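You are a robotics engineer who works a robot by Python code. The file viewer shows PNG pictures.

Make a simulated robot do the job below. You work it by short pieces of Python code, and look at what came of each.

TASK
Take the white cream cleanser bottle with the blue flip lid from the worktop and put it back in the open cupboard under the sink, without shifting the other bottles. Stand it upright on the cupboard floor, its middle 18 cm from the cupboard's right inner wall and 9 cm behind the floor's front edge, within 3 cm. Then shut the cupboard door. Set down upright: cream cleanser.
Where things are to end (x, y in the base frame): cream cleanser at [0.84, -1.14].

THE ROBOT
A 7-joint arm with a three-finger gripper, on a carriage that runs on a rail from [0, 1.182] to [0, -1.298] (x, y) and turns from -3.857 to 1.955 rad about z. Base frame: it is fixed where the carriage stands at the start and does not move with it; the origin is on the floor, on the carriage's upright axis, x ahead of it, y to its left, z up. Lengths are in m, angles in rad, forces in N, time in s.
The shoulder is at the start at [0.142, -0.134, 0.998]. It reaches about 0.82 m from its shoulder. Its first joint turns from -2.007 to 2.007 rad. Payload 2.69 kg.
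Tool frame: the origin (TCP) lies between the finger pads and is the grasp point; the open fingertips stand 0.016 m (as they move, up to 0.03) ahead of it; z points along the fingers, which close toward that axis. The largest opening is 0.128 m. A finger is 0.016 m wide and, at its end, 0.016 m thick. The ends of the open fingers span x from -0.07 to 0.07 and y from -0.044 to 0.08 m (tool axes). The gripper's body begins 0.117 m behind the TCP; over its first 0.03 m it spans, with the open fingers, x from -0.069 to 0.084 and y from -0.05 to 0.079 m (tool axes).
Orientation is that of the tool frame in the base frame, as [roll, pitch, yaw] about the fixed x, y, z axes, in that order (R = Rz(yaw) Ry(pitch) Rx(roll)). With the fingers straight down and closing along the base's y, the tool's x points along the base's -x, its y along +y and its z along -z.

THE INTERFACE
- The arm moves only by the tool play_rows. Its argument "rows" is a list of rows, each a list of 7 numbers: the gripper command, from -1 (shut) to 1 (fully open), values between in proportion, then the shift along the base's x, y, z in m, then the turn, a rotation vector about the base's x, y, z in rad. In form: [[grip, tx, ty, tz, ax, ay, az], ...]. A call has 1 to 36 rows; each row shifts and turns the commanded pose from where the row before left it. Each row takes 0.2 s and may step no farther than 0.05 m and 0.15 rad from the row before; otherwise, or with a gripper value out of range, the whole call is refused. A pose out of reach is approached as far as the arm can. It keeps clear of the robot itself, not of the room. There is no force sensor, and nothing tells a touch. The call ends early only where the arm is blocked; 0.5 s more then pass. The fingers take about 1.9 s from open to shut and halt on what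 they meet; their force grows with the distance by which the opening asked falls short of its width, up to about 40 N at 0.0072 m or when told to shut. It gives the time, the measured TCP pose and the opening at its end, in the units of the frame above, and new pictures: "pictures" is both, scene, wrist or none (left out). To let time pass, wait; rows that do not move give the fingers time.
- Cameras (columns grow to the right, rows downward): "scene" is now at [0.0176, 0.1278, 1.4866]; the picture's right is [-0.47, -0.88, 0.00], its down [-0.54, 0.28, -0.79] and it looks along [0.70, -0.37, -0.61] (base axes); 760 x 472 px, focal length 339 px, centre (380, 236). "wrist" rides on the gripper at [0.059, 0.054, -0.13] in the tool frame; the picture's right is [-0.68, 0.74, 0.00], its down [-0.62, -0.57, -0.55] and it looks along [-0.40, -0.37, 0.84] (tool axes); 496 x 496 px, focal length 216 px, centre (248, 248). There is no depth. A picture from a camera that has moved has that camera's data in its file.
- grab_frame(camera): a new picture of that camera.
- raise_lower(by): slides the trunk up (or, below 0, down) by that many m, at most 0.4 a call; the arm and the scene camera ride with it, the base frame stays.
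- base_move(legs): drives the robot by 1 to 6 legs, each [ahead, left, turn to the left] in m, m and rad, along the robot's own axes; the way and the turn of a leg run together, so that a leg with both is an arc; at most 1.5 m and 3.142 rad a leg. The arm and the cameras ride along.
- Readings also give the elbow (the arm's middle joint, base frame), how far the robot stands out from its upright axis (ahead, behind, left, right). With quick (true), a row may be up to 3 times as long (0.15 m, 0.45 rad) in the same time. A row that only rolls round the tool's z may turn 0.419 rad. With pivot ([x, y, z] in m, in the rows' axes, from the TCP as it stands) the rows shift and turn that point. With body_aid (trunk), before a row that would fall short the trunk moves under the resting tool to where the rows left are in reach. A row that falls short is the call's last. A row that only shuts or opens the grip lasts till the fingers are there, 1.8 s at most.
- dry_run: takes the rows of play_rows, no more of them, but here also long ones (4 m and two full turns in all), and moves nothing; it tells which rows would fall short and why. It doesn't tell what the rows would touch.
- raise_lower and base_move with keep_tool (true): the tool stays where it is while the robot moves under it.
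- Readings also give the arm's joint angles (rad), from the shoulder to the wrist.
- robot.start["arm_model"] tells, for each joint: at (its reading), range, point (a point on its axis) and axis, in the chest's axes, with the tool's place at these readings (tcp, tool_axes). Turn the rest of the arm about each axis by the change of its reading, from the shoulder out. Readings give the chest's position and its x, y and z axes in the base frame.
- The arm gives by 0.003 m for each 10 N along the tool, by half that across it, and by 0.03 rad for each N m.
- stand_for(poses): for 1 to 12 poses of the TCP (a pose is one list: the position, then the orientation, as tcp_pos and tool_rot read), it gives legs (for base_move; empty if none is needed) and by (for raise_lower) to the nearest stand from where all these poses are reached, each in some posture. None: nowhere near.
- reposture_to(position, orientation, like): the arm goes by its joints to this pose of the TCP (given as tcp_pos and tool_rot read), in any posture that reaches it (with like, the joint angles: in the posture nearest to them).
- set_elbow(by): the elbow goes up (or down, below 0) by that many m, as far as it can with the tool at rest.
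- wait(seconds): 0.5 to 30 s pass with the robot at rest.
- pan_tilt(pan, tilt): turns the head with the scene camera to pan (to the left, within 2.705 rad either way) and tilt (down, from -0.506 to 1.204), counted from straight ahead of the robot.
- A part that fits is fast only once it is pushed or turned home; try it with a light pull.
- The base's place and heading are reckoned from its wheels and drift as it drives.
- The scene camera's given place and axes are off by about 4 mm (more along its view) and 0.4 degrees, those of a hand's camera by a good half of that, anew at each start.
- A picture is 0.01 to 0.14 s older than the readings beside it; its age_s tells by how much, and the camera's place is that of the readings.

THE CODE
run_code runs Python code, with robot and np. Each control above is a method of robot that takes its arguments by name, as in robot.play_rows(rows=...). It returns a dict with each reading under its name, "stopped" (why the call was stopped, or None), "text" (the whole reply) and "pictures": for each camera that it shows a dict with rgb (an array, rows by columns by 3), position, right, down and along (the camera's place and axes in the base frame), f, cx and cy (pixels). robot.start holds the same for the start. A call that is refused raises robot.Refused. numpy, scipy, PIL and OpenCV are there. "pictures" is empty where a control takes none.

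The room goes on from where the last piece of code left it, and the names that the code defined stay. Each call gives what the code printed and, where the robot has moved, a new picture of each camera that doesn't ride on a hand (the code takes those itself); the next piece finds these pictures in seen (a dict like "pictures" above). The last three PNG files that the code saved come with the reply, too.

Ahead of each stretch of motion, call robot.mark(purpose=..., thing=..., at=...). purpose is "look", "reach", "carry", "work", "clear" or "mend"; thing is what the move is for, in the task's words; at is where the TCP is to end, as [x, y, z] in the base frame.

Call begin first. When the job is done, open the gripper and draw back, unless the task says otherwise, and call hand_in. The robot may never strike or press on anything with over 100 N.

Request:
begin()

```text
The code runs in /workdir/runs/start0.
time_s: 0.0
tcp_pos: [0.323, -0.2454, 1.167]
tool_rot: [3.141, 0.002, 3.14]
width: 0.128
joint angles: [1.018, -0.463, -0.042, 1.122, -1.293, 2.861, -1.848]
elbow: [0.161, -0.144, 1.3054]
trunk travel left (down, up): [-0.635, 0.355]
robot x, y, heading: [-0.0004, 0.001, -0.001]
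stands out: [0.403, 0.218, 1.392, 1.509]
chest position: [0.0004, 0.0001, 1.017]
chest axes: [[1.0, 0.0, 0.0], [0.0, 1.0, 0.0], [0.0, 0.0, 1.0]]
head pan, tilt: [-0.485, 0.653]
at 0 s; pictures: scene
```

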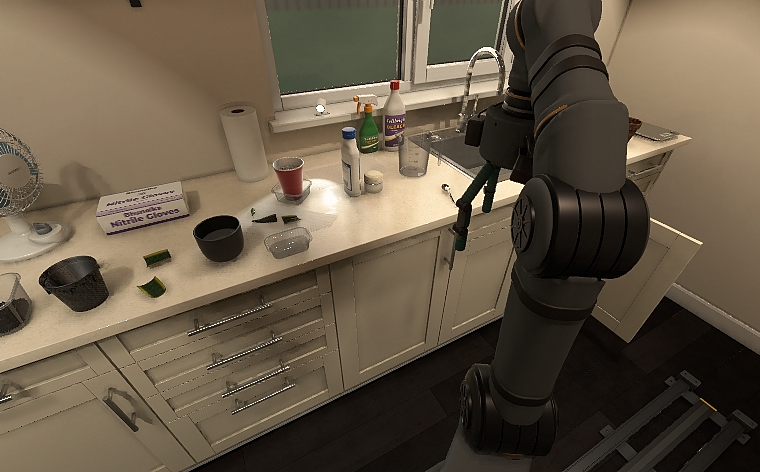

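```python
import json
s=robot.start
for k,v in s.items():
    if k=='pictures':
        for c,p in v.items():
            print(c,{a:(b if a!='rgb' else b.shape) for a,b in p.items()})
    else: print(k,v)
from PIL import Image
def save(p,name,scale=2,box=None):
    im=Image.fromarray(p['rgb'].astype(np.uint8))
    if box: im=im.crop(box)
    im=im.resize((int(im.width*scale),int(im.height*scale)),Image.LANCZOS); im.save(name)
p0=s['pictures']['scene']
save(p0,'s0.png',2)
save(p0,'s0z.png',5,(280,60,480,230))
w=robot.grab_frame(camera='wrist')
print(w['text'])
save(w['pictures']['wrist'],'w0.png',2)
```

```text
stopped None
text time_s: 0.0
tcp_pos: [0.323, -0.2454, 1.167]
tool_rot: [3.141, 0.002, 3.14]
width: 0.128
joint angles: [1.018, -0.463, -0.042, 1.122, -1.293, 2.861, -1.848]
elbow: [0.161, -0.144, 1.3054]
trunk travel left (down, up): [-0.635, 0.355]
robot x, y, heading: [-0.0004, 0.001, -0.001]
stands out: [0.403, 0.218, 1.392, 1.509]
chest position: [0.0004, 0.0001, 1.017]
chest axes: [[1.0, 0.0, 0.0], [0.0, 1.0, 0.0], [0.0, 0.0, 1.0]]
head pan, tilt: [-0.485, 0.653]
time_s 0.0
tcp_pos [0.323, -0.2454, 1.167]
tool_rot [3.141, 0.002, 3.14]
width 0.128
joint angles [1.018, -0.463, -0.042, 1.122, -1.293, 2.861, -1.848]
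elbow [0.161, -0.144, 1.3054]
trunk travel left (down, up) [-0.635, 0.355]
robot x, y, heading [-0.0004, 0.001, -0.001]
stands out [0.403, 0.218, 1.392, 1.509]
chest position [0.0004, 0.0001, 1.017]
chest axes [[1.0, 0.0, 0.0], [0.0, 1.0, 0.0], [0.0, 0.0, 1.0]]
head pan, tilt [-0.485, 0.653]
scene {'position': array([0.0176, 0.1278, 1.4866]), 'right': array([-0.4662, -0.8847,  0.    ]), 'down': array([-0.5371,  0.2831, -0.7946]), 'along': array([ 0.7029, -0.3704, -0.6072]), 'f': 338.6, 'cx': 380.0, 'cy': 236.0, 'age_s': 0.039, 'rgb': (472, 760, 3)}
wrist {'position': array([ 0.2646, -0.1914,  1.2963]), 'right': array([6.771e-01, 7.359e-01, 3.000e-04]), 'down': array([ 0.6148, -0.566 ,  0.5493]), 'along': array([ 0.4044, -0.3717, -0.8356]), 'f': 216.2, 'cx': 248.0, 'cy': 248.0, 'age_s': 0.026, 'rgb': (496, 496, 3)}
arm_model {'at': [1.0177, -0.46304, -0.04171, 1.12172, -1.29399, 2.8599, -1.84865], 'range': [[-1.95477, 1.95477], [-2.35619, 2.35619], [-0.31416, 2.70526], [0.03491, 2.56563], [-2.86234, 2.86234], [-2.86234, 2.86234], [-3.00197, 3.00197]], 'point': [[0.06, 0.0, -0.1], [0.1425, -0.1336, -0.02], [0.1425, -0.1336, 0.0], [0.1621, -0.1458, 0.2884], [0.204, -0.1717, 0.3545], [0.3228, -0.2453, 0.4292], [0.3229, -0.2454, 0.3592]], 'axis': [[0.0, 0.0, -1.0], [0.0, 0.0, -1.0], [0.5267, 0.85, 0.0], [0.5267, 0.85, 0.0], [0.7497, -0.4646, 0.4713], [0.8333, -0.2379, -0.4989], [0.0014, -0.0002, -1.0]], 'slides': [False, False, False, False, False, False, False], 'tcp': [0.3232, -0.2454, 0.1492], 'tool_axes': [[-1.0, 0.0004, -0.0014], [0.0004, 1.0, -0.0002], [0.0014, -0.0002, -1.0]]}
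taken
at 0 s; pictures: s0.png, s0z.png, w0.png
```

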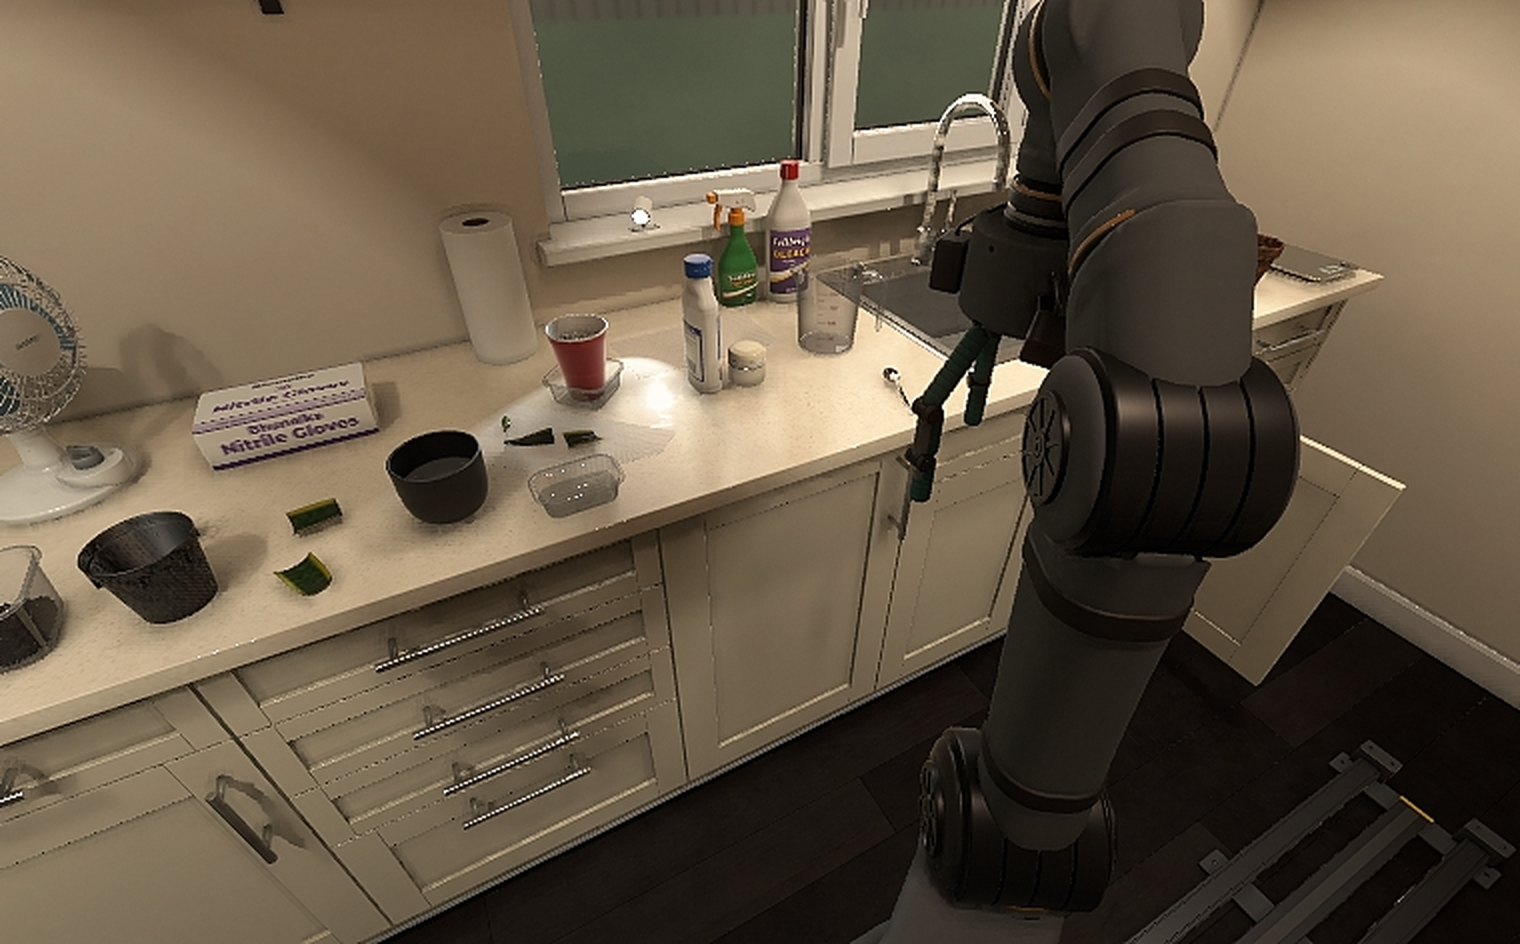

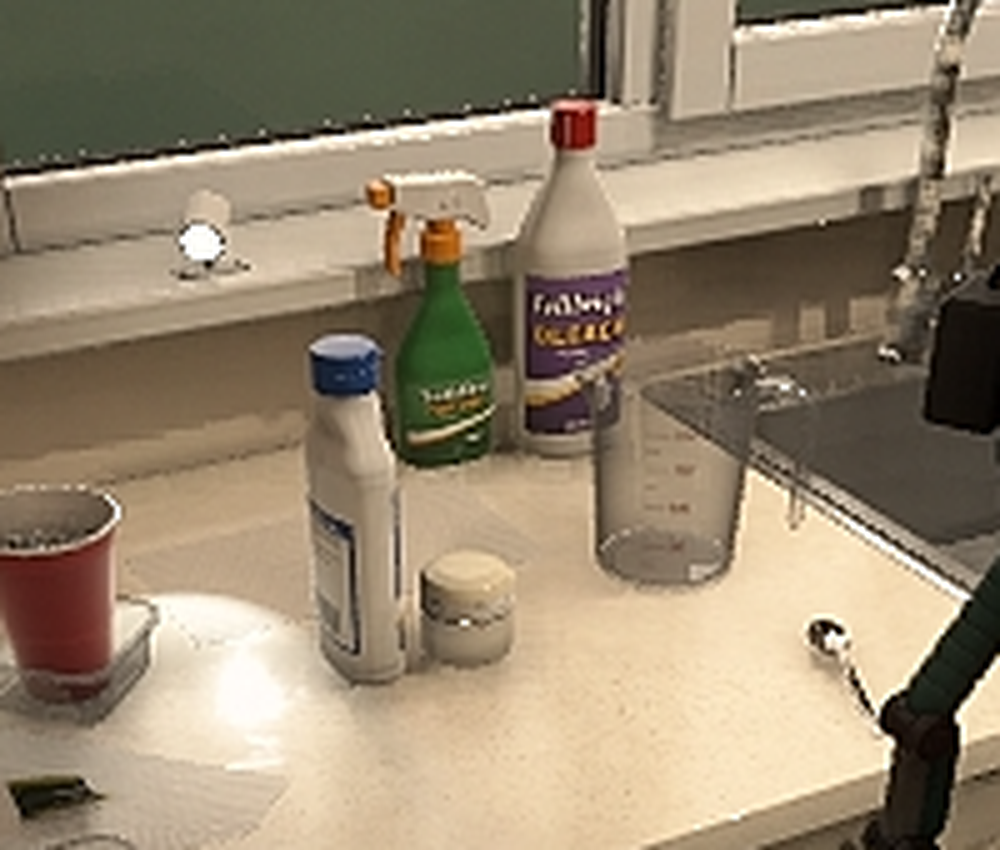

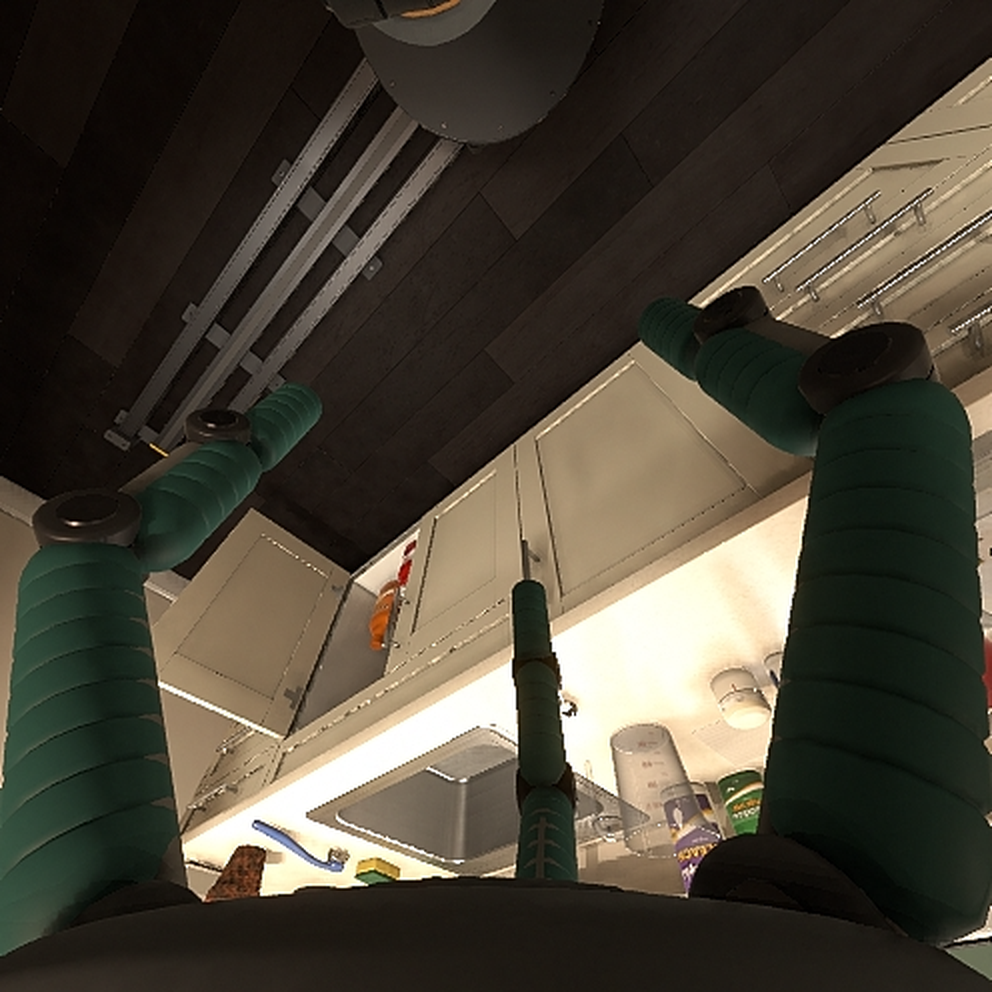

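```python
w0=w['pictures']['wrist']
def ray(p,u,v):
    d=p['along']+p['right']*(u-p['cx'])/p['f']+p['down']*(v-p['cy'])/p['f']
    return np.array(p['position'],float),d/np.linalg.norm(d)
def onplane(p,u,v,ax,val):
    o,d=ray(p,u,v); return o+d*(val-o[ax])/d[ax]
def tri(*obs):
    A=np.zeros((3,3));b=np.zeros(3);R=[]
    for p,u,v in obs:
        o,d=ray(p,u,v);M=np.eye(3)-np.outer(d,d);A+=M;b+=M@o;R.append((o,M))
    X=np.linalg.solve(A,b)
    return X,[round(float(np.linalg.norm(M@(X-o))),4) for o,M in R]
def proj(p,X):
    d=np.array(X,float)-p['position'];z=d@p['along']
    return np.array([p['cx']+p['f']*(d@p['right'])/z,p['cy']+p['f']*(d@p['down'])/z])
np.set_printoptions(precision=4,suppress=True)
print('door top outer',tri((p0,702,243),(w0,79,341)))
print('door bottom outer',tri((p0,628,342),(w0,125,254)))
print('jar top',tri((p0,373.5,174.5),(w0,372,355)))
print('jug base',tri((p0,413,171),(w0,320,372)))
print('spoon',tri((p0,445.5,187.5),(w0,285,354)))
print('door gap bottom',tri((p0,437.5,346),(w0,258,222)))
print('door gap bottom2',tri((p0,344.5,391),(w0,320,170)))
save(w0,'w0z.png',5,(60,230,260,430))
save(w0,'w0z2.png',5,(260,280,460,480))
```

```text
door top outer (array([ 0.5037, -2.2313,  0.2678]), [0.001, 0.001])
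door bottom outer (array([ 0.3135, -1.2921,  0.1776]), [0.0014, 0.0014])
jar top (array([ 0.9385, -0.3329,  0.955 ]), [0.0044, 0.0044])
jug base (array([ 0.9832, -0.5211,  0.9126]), [0.0029, 0.0029])
spoon (array([ 0.7994, -0.532 ,  0.9275]), [0.0002, 0.0002])
door gap bottom (array([ 0.7289, -0.5437,  0.1265]), [0.0055, 0.0055])
door gap bottom2 (array([ 0.765 , -0.0947,  0.0417]), [0.0054, 0.0054])
at 0 s; pictures: w0z.png, w0z2.png
```

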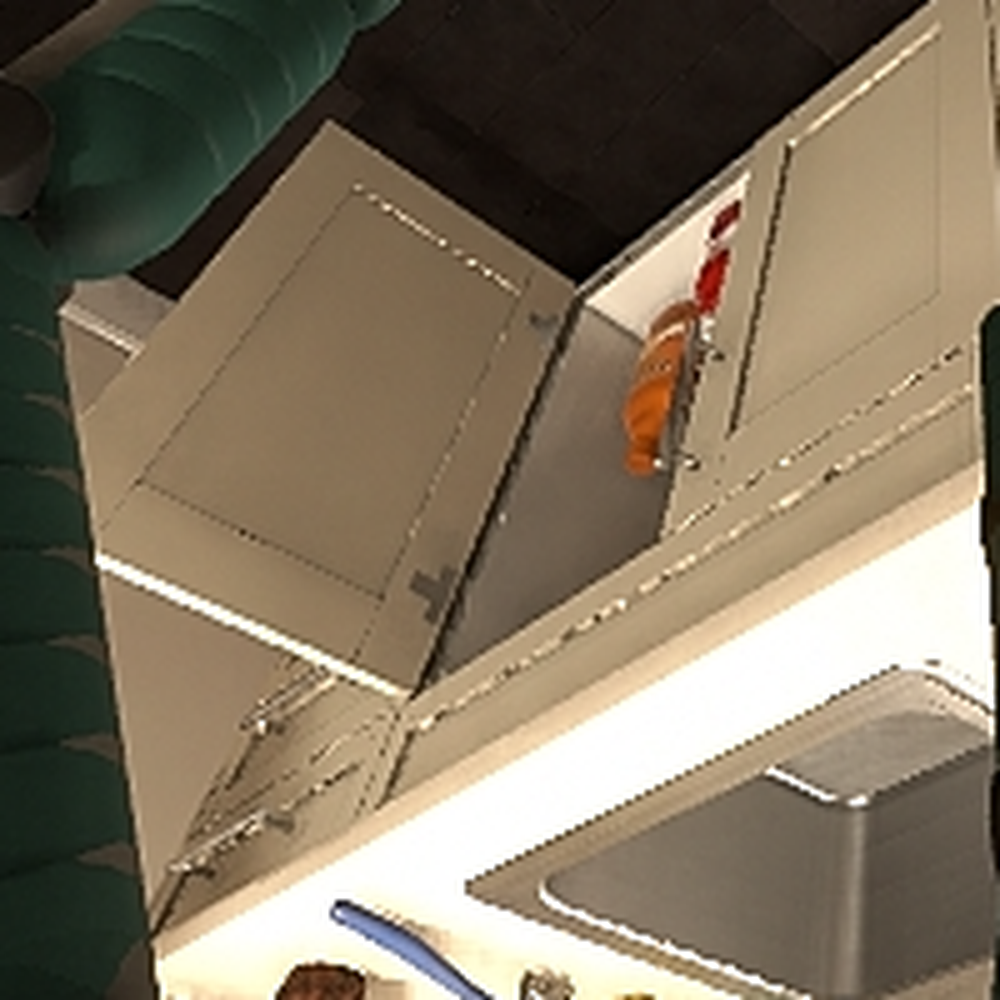

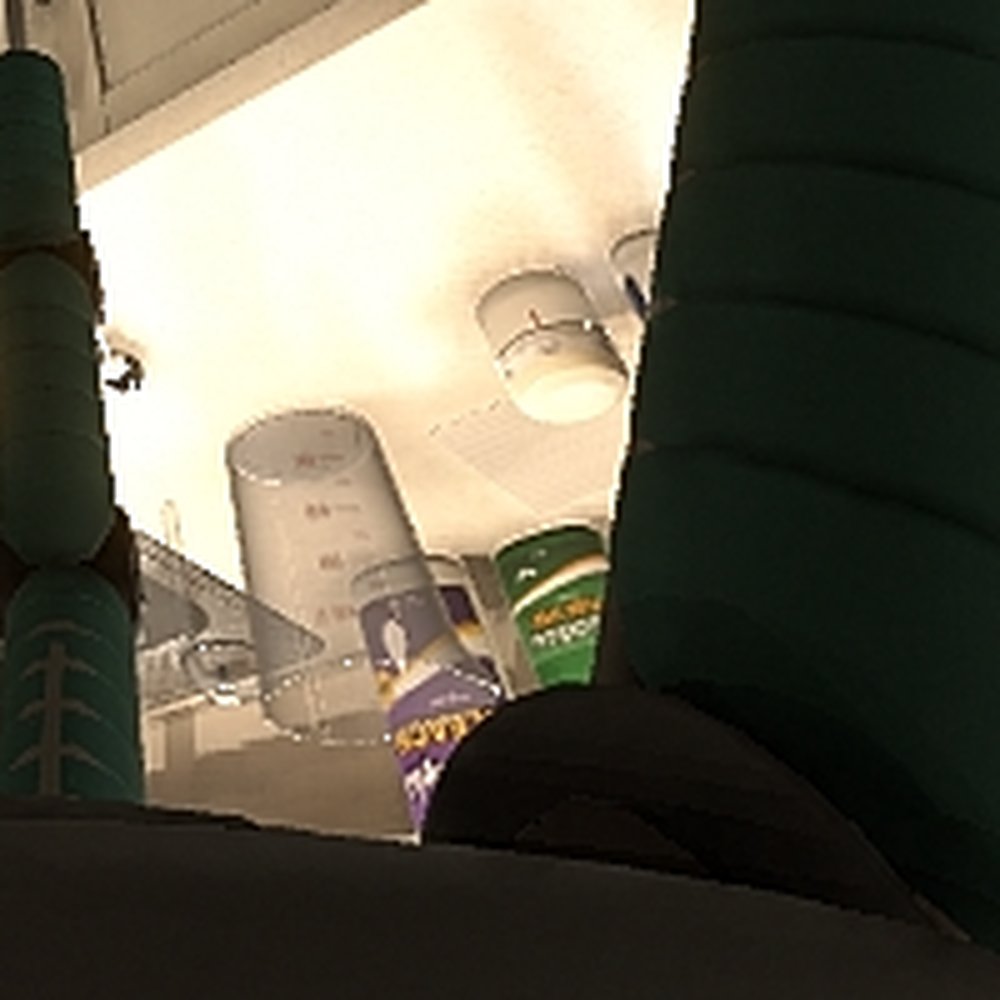

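```python
def wz(u,v): return (60+u/5,230+v/5)
for n,(u,v) in dict(hinge_bot=(578,288),hinge_top=(412,695),floor_corner=(585,297),floor_left=(750,172),opening_top_left=(660,540),opening_top_right=(440,675)).items():
    for x in (0.73,0.75): print(n,x,onplane(w0,*wz(u,v),0,x))
for z in (0.1,0.12,0.15):
    print('door bot',z,onplane(w0,*wz(330,120),2,z),onplane(p0,628,342,2,z))
for z in (0.68,0.7,0.72,0.75):
    print('door top',z,onplane(w0,*wz(95,555),2,z),onplane(p0,702,243,2,z),onplane(w0,*wz(412,695),2,z))
def sz(u,v): return (280+u/5,60+v/5)
for z in (0.9,0.91,0.92):
    print(z,'bottle base front',onplane(p0,*sz(375,683),2,z),onplane(p0,*sz(322,655),2,z),onplane(p0,*sz(405,668),2,z),'jar',onplane(p0,*sz(468,645),2,z),onplane(w0,260+530/5,280+300/5,2,z),'edge',onplane(p0,200,300,2,z),onplane(p0,440,216,2,z),onplane(w0,260+90/5,280+187/5,2,z),onplane(w0,*wz(160,960),2,z))
```

```text
hinge_bot 0.73 [ 0.73   -1.3487  0.1177]
hinge_bot 0.75 [ 0.75   -1.3984  0.067 ]
hinge_top 0.73 [ 0.73   -1.3588  0.7077]
hinge_top 0.75 [ 0.75   -1.409   0.6824]
floor_corner 0.73 [ 0.73   -1.3119  0.1622]
floor_corner 0.75 [ 0.75   -1.3601  0.1134]
floor_left 0.73 [ 0.73   -0.9539  0.1834]
floor_left 0.75 [ 0.75   -0.9867  0.1355]
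opening_top_left 0.73 [ 0.73   -0.9572  0.7138]
opening_top_left 0.75 [ 0.75   -0.9901  0.6887]
opening_top_right 0.73 [ 0.73   -1.3094  0.7051]
opening_top_right 0.75 [ 0.75   -1.3575  0.6797]
door bot 0.1 [ 0.322  -1.3617  0.1   ] [ 0.3307 -1.3784  0.1   ]
door bot 0.12 [ 0.3211 -1.3421  0.12  ] [ 0.3262 -1.3566  0.12  ]
door bot 0.15 [ 0.3196 -1.3128  0.15  ] [ 0.3194 -1.324   0.15  ]
door top 0.68 [ 0.4081 -1.4151  0.68  ] [ 0.3389 -1.4319  0.68  ] [ 0.7519 -1.4138  0.68  ]
door top 0.7 [ 0.4034 -1.3754  0.7   ] [ 0.331  -1.3932  0.7   ] [ 0.7361 -1.3741  0.7   ]
door top 0.72 [ 0.3988 -1.3356  0.72  ] [ 0.323  -1.3545  0.72  ] [ 0.7203 -1.3345  0.72  ]
door top 0.75 [ 0.3918 -1.2761  0.75  ] [ 0.3111 -1.2965  0.75  ] [ 0.6966 -1.275   0.75  ]
0.9 bottle base front [ 0.9291 -0.2574  0.9   ] [ 0.9804 -0.2406  0.9   ] [ 0.9377 -0.2838  0.9   ] jar [ 0.9458 -0.3361  0.9   ] [ 0.9467 -0.3303  0.9   ] edge [0.6753 0.2466 0.9   ] [ 0.7003 -0.4417  0.9   ] [ 0.6828 -0.4627  0.9   ] [ 0.6779 -1.5585  0.9   ]
0.91 bottle base front [ 0.9135 -0.2508  0.91  ] [ 0.964  -0.2343  0.91  ] [ 0.922  -0.2767  0.91  ] jar [ 0.93   -0.3282  0.91  ] [ 0.9295 -0.3268  0.91  ] edge [0.6641 0.2446 0.91  ] [ 0.6886 -0.4319  0.91  ] [ 0.6723 -0.4558  0.91  ] [ 0.6675 -1.524   0.91  ]
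0.92 bottle base front [ 0.898  -0.2443  0.92  ] [ 0.9476 -0.228   0.92  ] [ 0.9063 -0.2697  0.92  ] jar [ 0.9141 -0.3203  0.92  ] [ 0.9123 -0.3233  0.92  ] edge [0.6529 0.2426 0.92  ] [ 0.677  -0.4222  0.92  ] [ 0.6617 -0.449   0.92  ] [ 0.6571 -1.4895  0.92  ]
at 0 s; pictures: none, as the robot has not moved
```

```python
from scipy.spatial.transform import Rotation as Rot
from scipy.optimize import least_squares
am=s['arm_model']
Q0=np.array(am['at']);RNG=np.array(am['range']);PT=np.array(am['point']);AX=np.array(am['axis']);AX/=np.linalg.norm(AX,axis=1)[:,None]
T0=np.array(am['tcp']);R0=np.array(am['tool_axes']).T
def fk(q,full=False):
    R=np.eye(3);t=np.zeros(3);pts=[]
    for i in range(7):
        pts.append(R@PT[i]+t)
        Ri=Rot.from_rotvec(AX[i]*(q[i]-Q0[i])).as_matrix()
        t=t+R@(PT[i]-Ri@PT[i]);R=R@Ri
    return (R@T0+t,R@R0,np.array(pts)) if full else (R@T0+t,R@R0)
def ik(p,R,q,chest,wq=0.003):
    q=np.clip(q,RNG[:,0]+1e-3,RNG[:,1]-1e-3);qr=q.copy()
    def f(x):
        a,B=fk(x)
        return np.r_[a+chest-p,0.3*Rot.from_matrix(B@R.T).as_rotvec(),wq*(x-qr)]
    r=least_squares(f,q,bounds=(RNG[:,0],RNG[:,1]))
    return r.x,np.linalg.norm(r.fun[:6])
def toolR(yaw,pitch,roll=0):
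    # z along heading yaw, tipped down by pitch; roll 0: tool x up, thumb (tool y) on the right
    z=np.array([np.cos(yaw)*np.cos(pitch),np.sin(yaw)*np.cos(pitch),-np.sin(pitch)])
    y=np.array([np.sin(yaw),-np.cos(yaw),0]);x=np.cross(y,z)
    return np.c_[x,y,z]@Rot.from_rotvec([0,0,roll]).as_matrix()
def rpy(R): return Rot.from_matrix(R).as_euler('xyz')
def Rof(e): return Rot.from_euler('xyz',e).as_matrix()
def sols(p,R,chest,n=40):
    rg=np.random.default_rng(0);out=[]
    for i in range(n):
        q,e=ik(np.array(p),R,rg.uniform(RNG[:,0],RNG[:,1]),np.array(chest),0.0005)
        if e<1e-3: out.append(q)
    return out
o,d=ray(p0,*sz(345,348)); 
for x in (0.935,0.945,0.955): print('top',o+d*(x-o[0])/d[0])
print('orange',onplane(w0,*wz(675,315),2,0.14),'red',onplane(w0,*wz(712,290),2,0.14),onplane(w0,*wz(727,205),2,0.14))
for pitch in (0,0.25,0.5):
  for roll in (0,np.pi):
    R=toolR(0,pitch,roll)
    print(pitch,roll,robot.stand_for(poses=[[0.945,-0.257,1.02,*rpy(R)],[0.78,-0.257,1.06,*rpy(R)]])['text'])
    print('   ',robot.stand_for(poses=[[0.84,-1.14,0.25,*rpy(R)],[0.62,-1.14,0.30,*rpy(R)]])['text'])
```

```text
top [ 0.935  -0.2518  1.1279]
top [ 0.945 -0.256  1.124]
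top [ 0.955  -0.2601  1.1201]
orange [ 0.8519 -1.2653  0.14  ] red [ 0.8559 -1.1864  0.14  ] [ 0.7651 -1.0497  0.14  ]
solution.py:74: UserWarning: Gimbal lock detected. Setting third angle to zero since it is not possible to uniquely determine all angles.
0 0 legs: [[0.0, -0.0747, 0.0], [0.0, 0.0, 0.262]]
by: 0.0
    legs: [[0.0003, -0.9747, 0.0]]
by: -0.6
0 3.141592653589793 legs: [[0.0, -0.0747, 0.0], [0.0, 0.0, 0.262]]
by: 0.0
    legs: [[0.0003, -0.9747, 0.0]]
by: -0.6
0.25 0 legs: [[0.0, -0.0747, 0.0], [0.0, 0.0, 0.262]]
by: 0.1
    legs: [[0.0003, -0.9747, 0.0]]
by: -0.6
0.25 3.141592653589793 legs: [[0.0, -0.0747, 0.0], [0.0, 0.0, 0.262]]
by: 0.1
    legs: [[0.0003, -0.9747, 0.0]]
by: -0.6
0.5 0 legs: [[0.0, -0.1497, 0.0], [0.0, 0.0, 0.524]]
by: 0.1
    legs: [[0.0003, -0.9747, 0.0], [0.0, 0.0, 0.262]]
by: -0.6
0.5 3.141592653589793 legs: [[0.0, -0.1497, 0.0], [0.0, 0.0, 0.524]]
by: 0.1
    legs: [[0.0003, -0.9747, 0.0], [0.0, 0.0, 0.262]]
by: -0.6
at 0 s; pictures: scene
```

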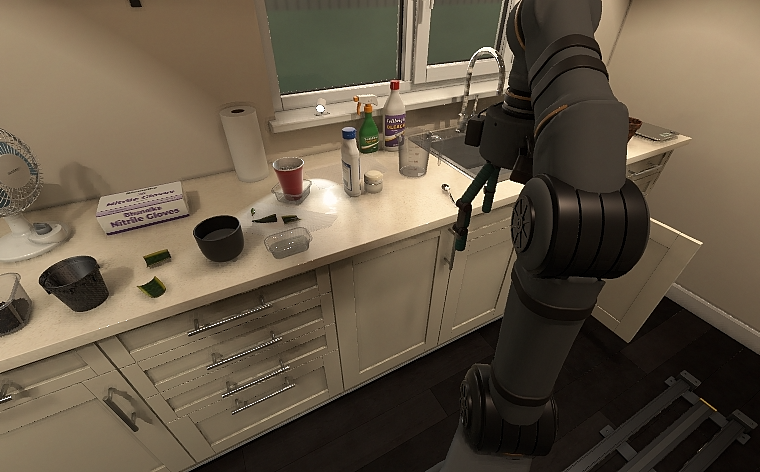

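```python
def show(p,R,chest,n=30):
    S=sols(p,R,chest,n)
    S.sort(key=lambda q:(np.sign(q[5]),q[0]))
    for q in S[::max(1,len(S)//8)]:
        _,_,pts=fk(q,True)
        print('  ',q.round(2),'elbow',(pts[3]+chest).round(2))
for pitch in (0.2,):
  for roll in (0,):
    R=toolR(0,pitch,roll)
    print('grasp');show([0.945,-0.257,1.02],R,np.array([0,-0.2,1.017]))
    print('pre');show([0.75,-0.257,1.06],R,np.array([0,-0.2,1.017]))
    print('carry');show([0.55,-0.257,1.1],R,np.array([0,-0.2,1.017]))
    print('place');show([0.84,-1.14,0.25],R,np.array([0,-1.05,0.40]))
    print('preplace');show([0.6,-1.14,0.29],R,np.array([0,-1.05,0.40]))
```

```text
grasp
   [-0.56  0.84  1.06  0.88 -0.96 -0.37 -2.07] elbow [ 0.45 -0.19  1.13]
   [-0.12  0.29  0.89  1.25 -0.32 -0.46 -2.66] elbow [ 0.46 -0.22  1.17]
   [ 0.6  -0.66  0.98  1.06  0.32 -0.31  3.  ] elbow [ 0.45 -0.27  1.15]
   [ 0.6  -0.66  0.98  1.06  0.32 -0.31  3.  ] elbow [ 0.45 -0.27  1.15]
   [ 0.88 -1.    1.18  0.61  1.43 -0.14  1.81] elbow [ 0.44 -0.29  1.09]
   [-0.24  0.44  0.92  1.19  2.47  0.44  0.37] elbow [ 0.46 -0.21  1.16]
   [ 0.67 -0.75  1.01  0.98 -2.86  0.27 -0.39] elbow [ 0.44 -0.28  1.14]
   [ 0.84 -0.96  1.14  0.71 -2.18  0.16 -1.01] elbow [ 0.44 -0.28  1.11]
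   [ 0.91 -1.04  1.44  0.03 -0.51  0.37 -2.82] elbow [ 0.44 -0.29  1.02]
pre
   [-1.07  1.59  0.59  1.67 -0.7  -0.78 -2.27] elbow [ 0.3  -0.16  1.24]
   [-0.51  0.95  0.36  2.1  -0.41 -0.9  -2.5 ] elbow [ 0.32 -0.18  1.27]
   [ 0.56 -0.66  0.29  2.21  0.36 -0.86 -3.  ] elbow [ 0.31 -0.27  1.28]
   [ 1.17 -1.41  0.51  1.81  0.61 -0.69  3.  ] elbow [ 0.29 -0.3   1.25]
   [ 1.17 -1.41  0.51  1.81  0.61 -0.69  3.  ] elbow [ 0.29 -0.3   1.25]
   [ 1.6  -1.83  0.72  1.41  0.71 -0.49  2.77] elbow [ 0.27 -0.31  1.21]
   [ 1.95 -2.14  0.93  0.98  0.99 -0.26  2.33] elbow [ 0.25 -0.3   1.16]
   [-0.55  1.01  0.37  2.07  2.23  0.9   0.18] elbow [ 0.32 -0.18  1.27]
   [ 0.17 -0.06  0.24  2.3   2.74  0.9  -0.15] elbow [ 0.32 -0.24  1.29]
   [ 1.22 -1.47  0.54  1.77 -2.86  0.67 -0.51] elbow [ 0.29 -0.3   1.25]
   [ 1.22 -1.47  0.54  1.77 -2.86  0.67 -0.51] elbow [ 0.29 -0.3   1.25]
carry
   [-1.44  2.27  0.21  2.11 -0.88 -1.06 -2.11] elbow [ 0.14 -0.11  1.29]
   [-0.62  1.66 -0.15  2.57 -0.94 -1.26 -2.08] elbow [ 0.18 -0.1   1.31]
   [ 1.54 -1.98  0.05  2.34  0.91 -0.84  2.91] elbow [ 0.11 -0.34  1.3 ]
   [ 1.91 -2.24  0.2   2.14  0.76 -0.74  2.93] elbow [ 0.09 -0.32  1.29]
   [-0.68  1.71 -0.12  2.53  1.51  1.25  0.36] elbow [ 0.18 -0.1   1.31]
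   [-0.62  1.66 -0.15  2.57  1.5   1.26  0.36] elbow [ 0.18 -0.1   1.31]
   [ 1.14 -1.66 -0.15  2.57 -2.61  0.9  -0.73] elbow [ 0.12 -0.35  1.31]
   [ 1.14 -1.66 -0.15  2.57 -2.61  0.9  -0.73] elbow [ 0.12 -0.35  1.31]
   [ 1.14 -1.66 -0.15  2.57 -2.61  0.9  -0.73] elbow [ 0.12 -0.35  1.31]
place
   [-1.24  1.72  1.74  0.03 -1.48 -0.55 -1.48] elbow [ 0.36 -1.03  0.32]
   [-0.43  0.83  1.08  1.66 -0.16 -1.17 -2.63] elbow [ 0.45 -1.09  0.51]
   [ 1.12 -1.24  1.18  1.35  0.4  -0.9  -3.  ] elbow [ 0.4  -1.16  0.48]
   [ 1.51 -1.64  1.41  0.77  0.45 -0.5   3.  ] elbow [ 0.36 -1.17  0.41]
   [ 1.51 -1.64  1.41  0.77  0.45 -0.5   3.  ] elbow [ 0.36 -1.17  0.41]
   [-1.24  1.72  1.74  0.03  1.38  0.55  1.38] elbow [ 0.36 -1.03  0.32]
   [ 0.28 -0.15  1.02  1.86  2.63  1.3  -0.33] elbow [ 0.47 -1.13  0.52]
   [ 1.56 -1.69  1.47  0.63 -2.86  0.41 -0.44] elbow [ 0.35 -1.17  0.39]
   [ 1.56 -1.69  1.47  0.63 -2.86  0.41 -0.44] elbow [ 0.35 -1.17  0.39]
preplace
   [-1.24  2.07  0.84  2.09 -0.46 -1.46 -2.55] elbow [ 0.27 -1.08  0.57]
   [-1.05  1.93  0.81  2.21 -0.45 -1.54 -2.59] elbow [ 0.29 -1.09  0.57]
   [-0.54  1.45  0.77  2.57 -0.33 -1.8  -2.73] elbow [ 0.33 -1.15  0.58]
   [ 1.19 -1.45  0.77  2.57  0.87 -1.9  -2.48] elbow [ 0.34 -1.14  0.58]
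   [ 1.25 -1.52  0.77  2.52  0.84 -1.84 -2.52] elbow [ 0.33 -1.14  0.58]
   [ 1.95 -2.12  0.85  2.05  0.56 -1.33 -2.81] elbow [ 0.24 -1.16  0.56]
   [-1.14  2.    0.82  2.15  1.81  1.5  -0.31] elbow [ 0.28 -1.08  0.57]
   [-0.54  1.45  0.77  2.57  1.68  1.8  -0.72] elbow [ 0.33 -1.15  0.58]
   [-0.54  1.45  0.77  2.57  1.68  1.8  -0.72] elbow [ 0.33 -1.15  0.58]
   [-0.54  1.45  0.77  2.57  1.68  1.8  -0.72] elbow [ 0.33 -1.15  0.58]
at 0 s; pictures: none, as the robot has not moved
```

```python
robot.mark(purpose='reach',thing='cream cleanser bottle',at=[0.945,-0.257,1.02])
r=robot.base_move(legs=[[0,-0.15,0]])
print(r['text'])
p1=r['pictures']['scene']
c=proj(p1,[0.945,-0.257,1.02]);print(c)
b1=(int(c[0])-70,int(c[1])-60,int(c[0])+70,int(c[1])+60);print(b1)
save(p1,'s1z.png',8,b1)
```

```text
time_s: 1.2
tcp_pos: [0.325, -0.3996, 1.165]
tool_rot: [3.136, 0.003, -3.141]
width: 0.128
joint angles: [1.019, -0.463, -0.04, 1.121, -1.293, 2.862, -1.852]
elbow: [0.1624, -0.3009, 1.3061]
trunk travel left (down, up): [-0.635, 0.355]
robot x, y, heading: [-0.002, -0.1528, 0.0]
stands out: [0.403, 0.219, 1.544, 1.356]
chest position: [-0.0003, -0.1551, 1.0178]
chest axes: [[1.0, 0.0014, 0.0], [-0.0014, 1.0, 0.0026], [0.0, -0.0026, 1.0]]
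head pan, tilt: [-0.485, 0.653]
[304.428  171.9832]
(234, 111, 374, 231)
at 1 s; pictures: scene, s1z.png
```

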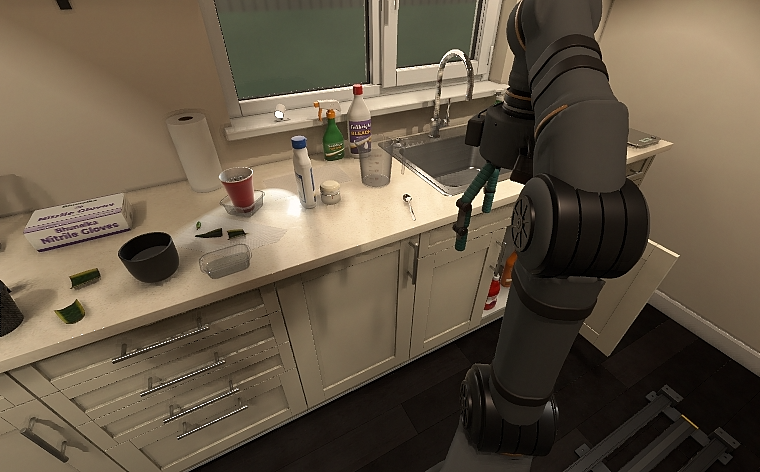

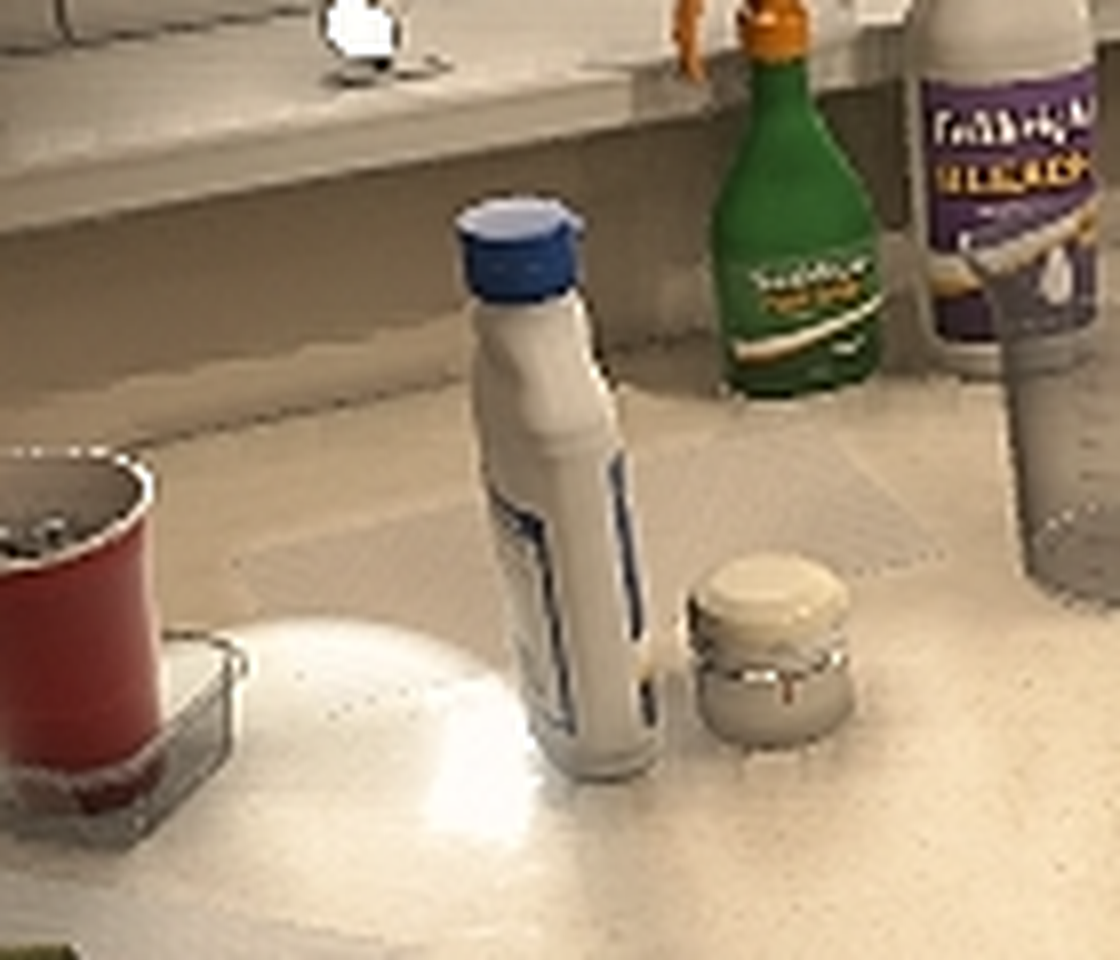

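```python
p1=robot.grab_frame(camera='scene')['pictures']['scene']
w1=robot.grab_frame(camera='wrist')['pictures']['wrist']
print({k:v for k,v in p1.items() if k!='rgb'})
def bluemask(p,box):
    a=p['rgb'].astype(float)[box[1]:box[3],box[0]:box[2]]
    m=(a[...,2]>a[...,0]*1.05)
    ys,xs=np.nonzero(m);return xs.mean()+box[0]+.5,ys.mean()+box[1]+.5,xs.min()+box[0],xs.max()+box[0]+1,ys.min()+box[1],ys.max()+box[1]+1
a0=bluemask(p0,(338,123,360,143));a1=bluemask(p1,(288,132,312,153));print(a0,a1)
print(tri((p0,*a0[:2]),(p1,*a1[:2])))
save(p1,'s1z.png',8,b1)
save(p1,'s1c.png',8,(450,210,560,340))
save(w1,'w1.png',2)
```

```text
{'position': array([ 0.0175, -0.0281,  1.487 ]), 'right': array([-0.4652, -0.8852, -0.0023]), 'down': array([-0.5375,  0.2845, -0.7938]), 'along': array([ 0.7033, -0.3681, -0.6081]), 'f': 338.6, 'cx': 380.0, 'cy': 236.0, 'age_s': 0.034}
(np.float64(349.7882882882883), np.float64(134.26576576576576), np.int64(343), np.int64(356), np.int64(129), np.int64(139)) (np.float64(299.4761904761905), np.float64(143.63492063492063), np.int64(292), np.int64(306), np.int64(138), np.int64(149))
(array([ 0.9306, -0.2517,  1.1153]), [0.0, 0.0])
at 1 s; pictures: s1z.png, s1c.png, w1.png
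```

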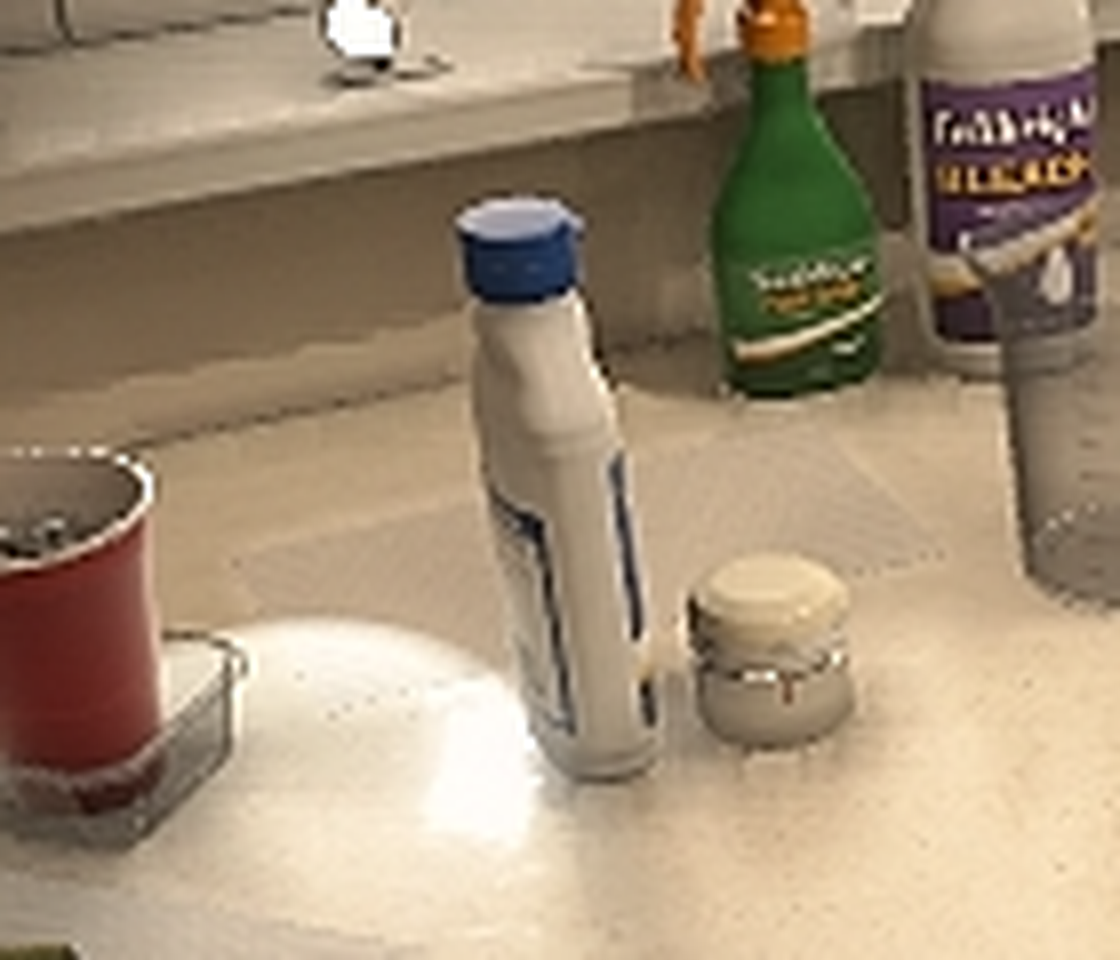

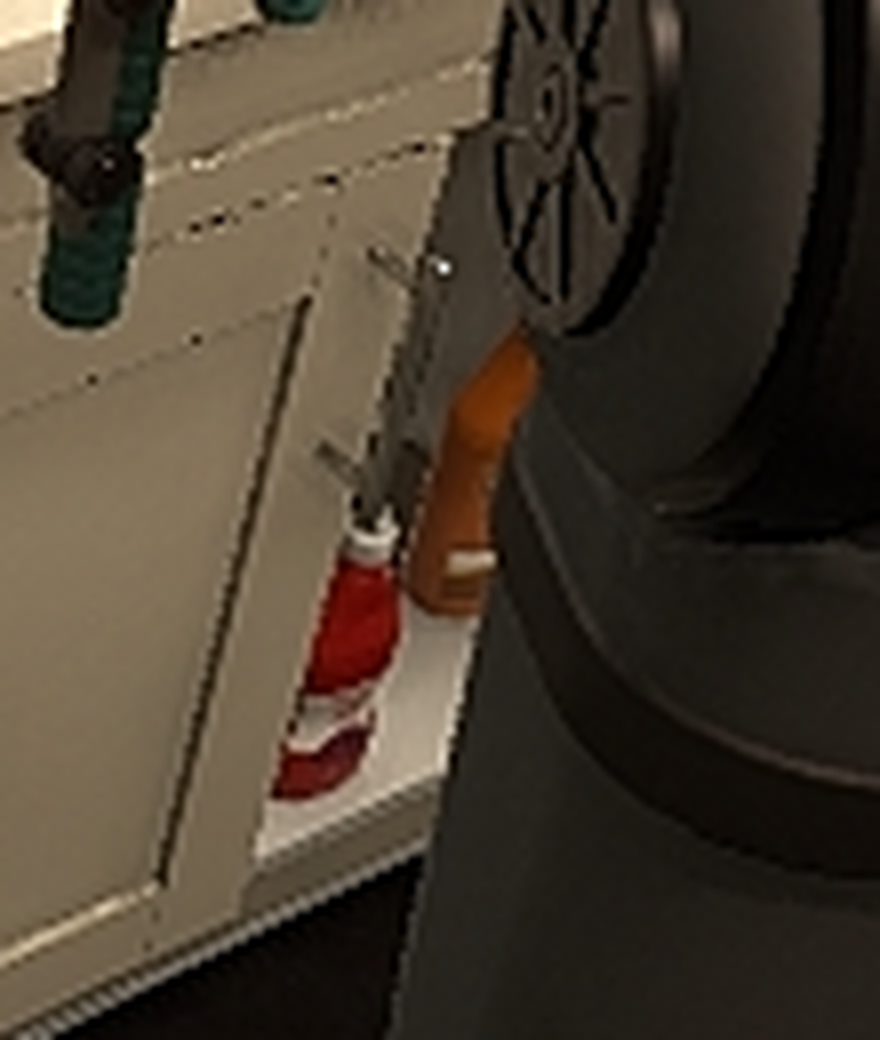

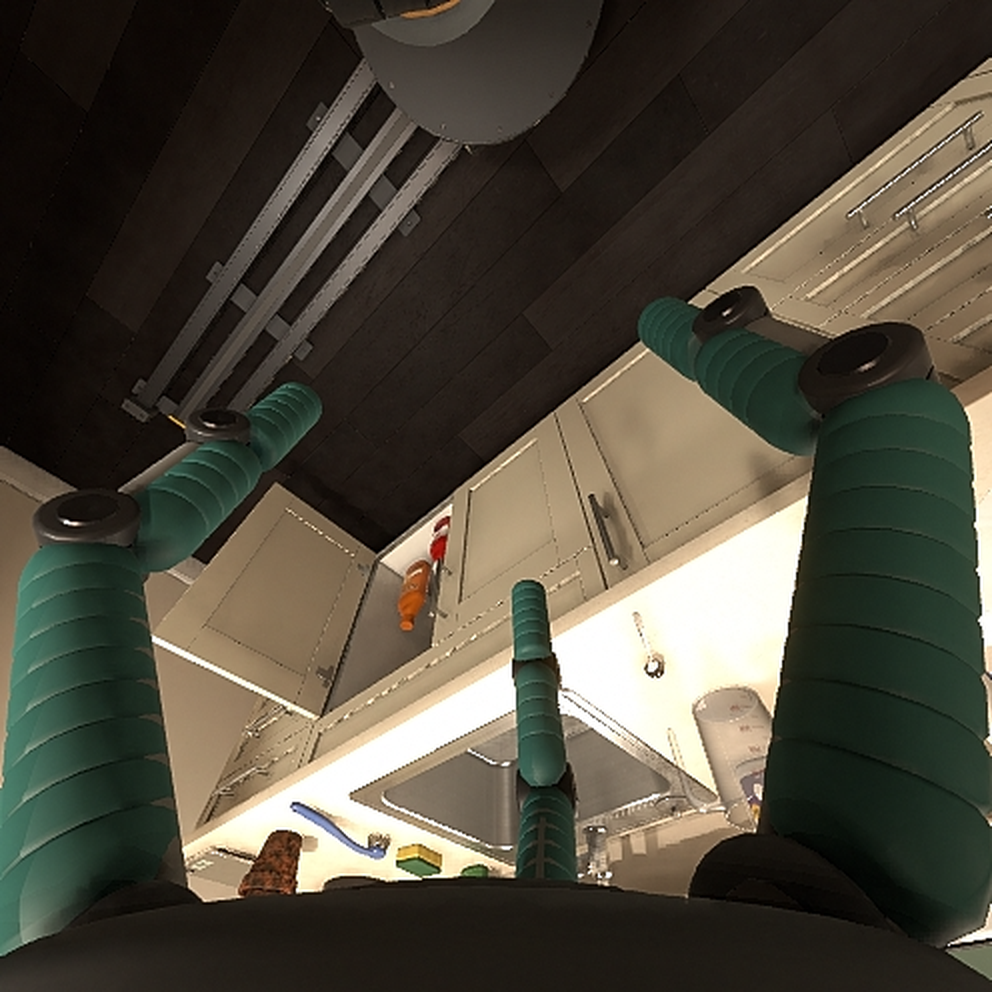

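```python
save(w1,'w1z.png',8,(160,220,260,370))
def cz(u,v): return (450+u/8,210+v/8)
for z in (0.12,0.14,0.16):
    print(z,'red base',onplane(p1,*cz(310,785),2,z),'orange base',onplane(p1,*cz(455,598),2,z),'floor edge',onplane(p1,*cz(258,862),2,z),onplane(p1,*cz(440,772),2,z),'w1 corner',onplane(w1,189.5,278,2,z))
chest=np.array([0,-0.155,1.017])
Rg=toolR(-0.08,0.2)
G=np.array([0.935,-0.254,1.02])
PRE=G-0.17*Rg[:,2]+[0,0,0.0]
print(PRE)
qs=np.array(r['joint angles'])
for j1 in (-0.4,0,0.3):
    q,e=ik(PRE,Rg,np.array([j1,0.4-1.3*j1,0.4,2.0,-0.2,-0.9,-2.65]),chest,0.003);print(q.round(2),e)
q,e=ik(PRE,Rg,np.array([-0.1,0.5,0.4,2.0,-0.2,-0.9,-2.65]),chest,0.003)
for t in np.linspace(0,1,11):
    a,B=fk(qs+(q-qs)*t);print(round(t,1),(a+chest).round(3),B[:,2].round(2))
qpre=q
```

```text
0.12 red base [ 0.7896 -1.068   0.12  ] orange base [ 0.8711 -1.2733  0.12  ] floor edge [ 0.7571 -0.9959  0.12  ] [ 0.7584 -1.1504  0.12  ] w1 corner [ 0.7382 -1.339   0.12  ]
0.14 red base [ 0.7783 -1.0528  0.14  ] orange base [ 0.8586 -1.2551  0.14  ] floor edge [ 0.7462 -0.9818  0.14  ] [ 0.7476 -1.134   0.14  ] w1 corner [ 0.7301 -1.3221  0.14  ]
0.16 red base [ 0.767  -1.0376  0.16  ] orange base [ 0.8461 -1.2369  0.16  ] floor edge [ 0.7354 -0.9676  0.16  ] [ 0.7368 -1.1176  0.16  ] w1 corner [ 0.7221 -1.3052  0.16  ]
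[ 0.7689 -0.2407  1.0538]
[-0.44  0.85  0.41  2.05 -0.28 -0.86 -2.6 ] 1.0322965865360274e-05
[-0.14  0.43  0.33  2.18 -0.08 -0.89 -2.72] 2.0611408058231258e-05
[ 0.09  0.09  0.31  2.22  0.1  -0.89 -2.83] 4.0820148854080536e-05
0.0 [ 0.323 -0.4    1.166] [ 0.  0. -1.]
0.1 [ 0.337 -0.444  1.142] [-0.1  -0.16 -0.98]
0.2 [ 0.374 -0.482  1.12 ] [-0.11 -0.31 -0.94]
0.3 [ 0.432 -0.506  1.098] [-0.02 -0.43 -0.9 ]
0.4 [ 0.502 -0.51   1.075] [ 0.13 -0.5  -0.86]
0.5 [ 0.575 -0.492  1.053] [ 0.31 -0.5  -0.81]
0.6 [ 0.643 -0.457  1.036] [ 0.5  -0.46 -0.74]
0.7 [ 0.699 -0.408  1.028] [ 0.67 -0.37 -0.64]
0.8 [ 0.74  -0.353  1.028] [ 0.81 -0.27 -0.51]
0.9 [ 0.763 -0.296  1.038] [ 0.92 -0.17 -0.36]
1.0 [ 0.769 -0.241  1.054] [ 0.98 -0.08 -0.2 ]
at 1 s; pictures: w1z.png
```

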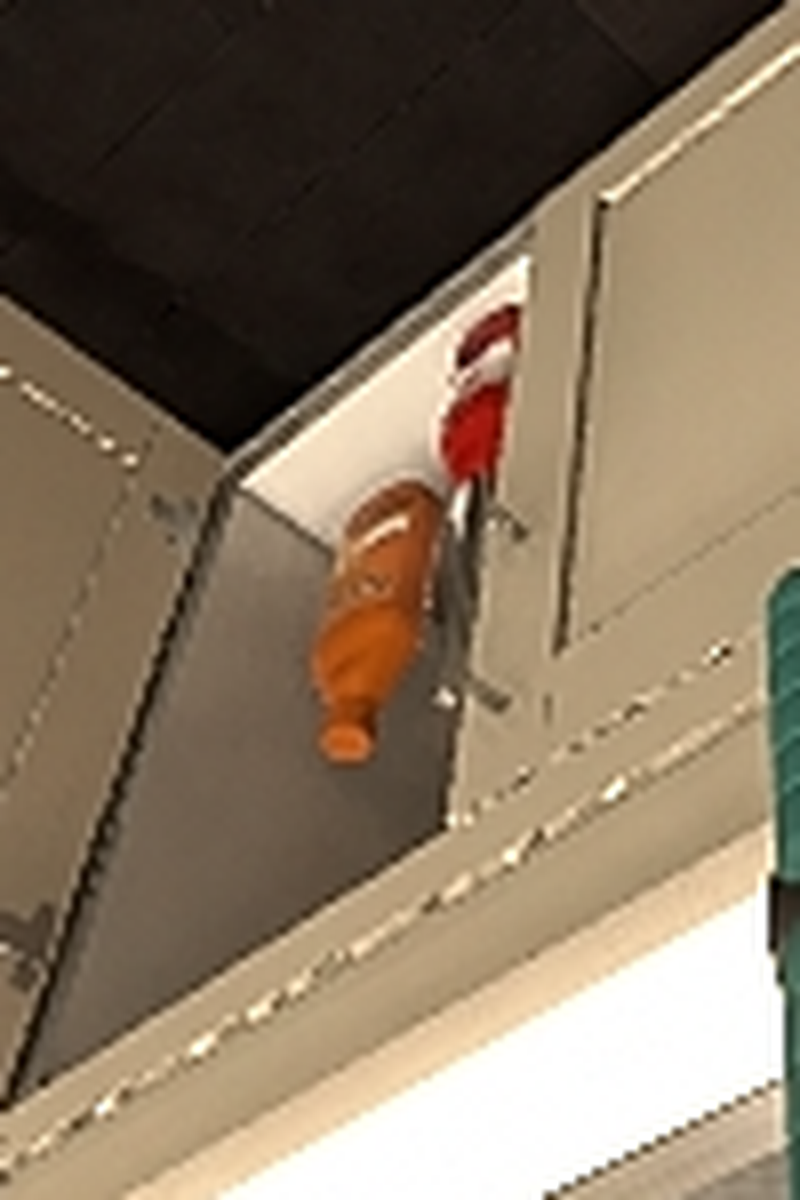

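```python
PRE=G-0.17*Rg[:,2]+[0,0,0.015]
qpre,e=ik(PRE,Rg,np.array([-0.3,0.65,0.35,2.1,-0.2,-0.9,-2.65]),chest,0.003);print(qpre,e)
robot.mark(purpose='reach',thing='cream cleanser bottle',at=G.tolist())
r=robot.reposture_to(position=PRE.tolist(),orientation=rpy(Rg).tolist(),like=qpre.tolist())
print(r['text'])
w2=robot.grab_frame(camera='wrist')['pictures']['wrist']
save(w2,'w2.png',2)
```

```text
[-0.2844  0.6465  0.3269  2.102  -0.2264 -0.8125 -2.6426] 9.47601842266735e-06
time_s: 6.0
tcp_pos: [0.7688, -0.24, 1.0705]
tool_rot: [-3.134, -1.372, -0.087]
width: 0.128
joint angles: [-0.258, 0.62, 0.323, 2.108, -0.222, -0.815, -2.642]
elbow: [0.3273, -0.1567, 1.2782]
trunk travel left (down, up): [-0.635, 0.355]
robot x, y, heading: [-0.002, -0.153, 0.0]
stands out: [0.802, 0.218, 1.544, 1.356]
chest position: [0.0013, -0.1519, 1.0181]
chest axes: [[1.0, 0.0014, 0.0], [-0.0014, 1.0, 0.0], [0.0, 0.0, 1.0]]
head pan, tilt: [-0.485, 0.653]
at 6 s; pictures: scene, w2.png
```

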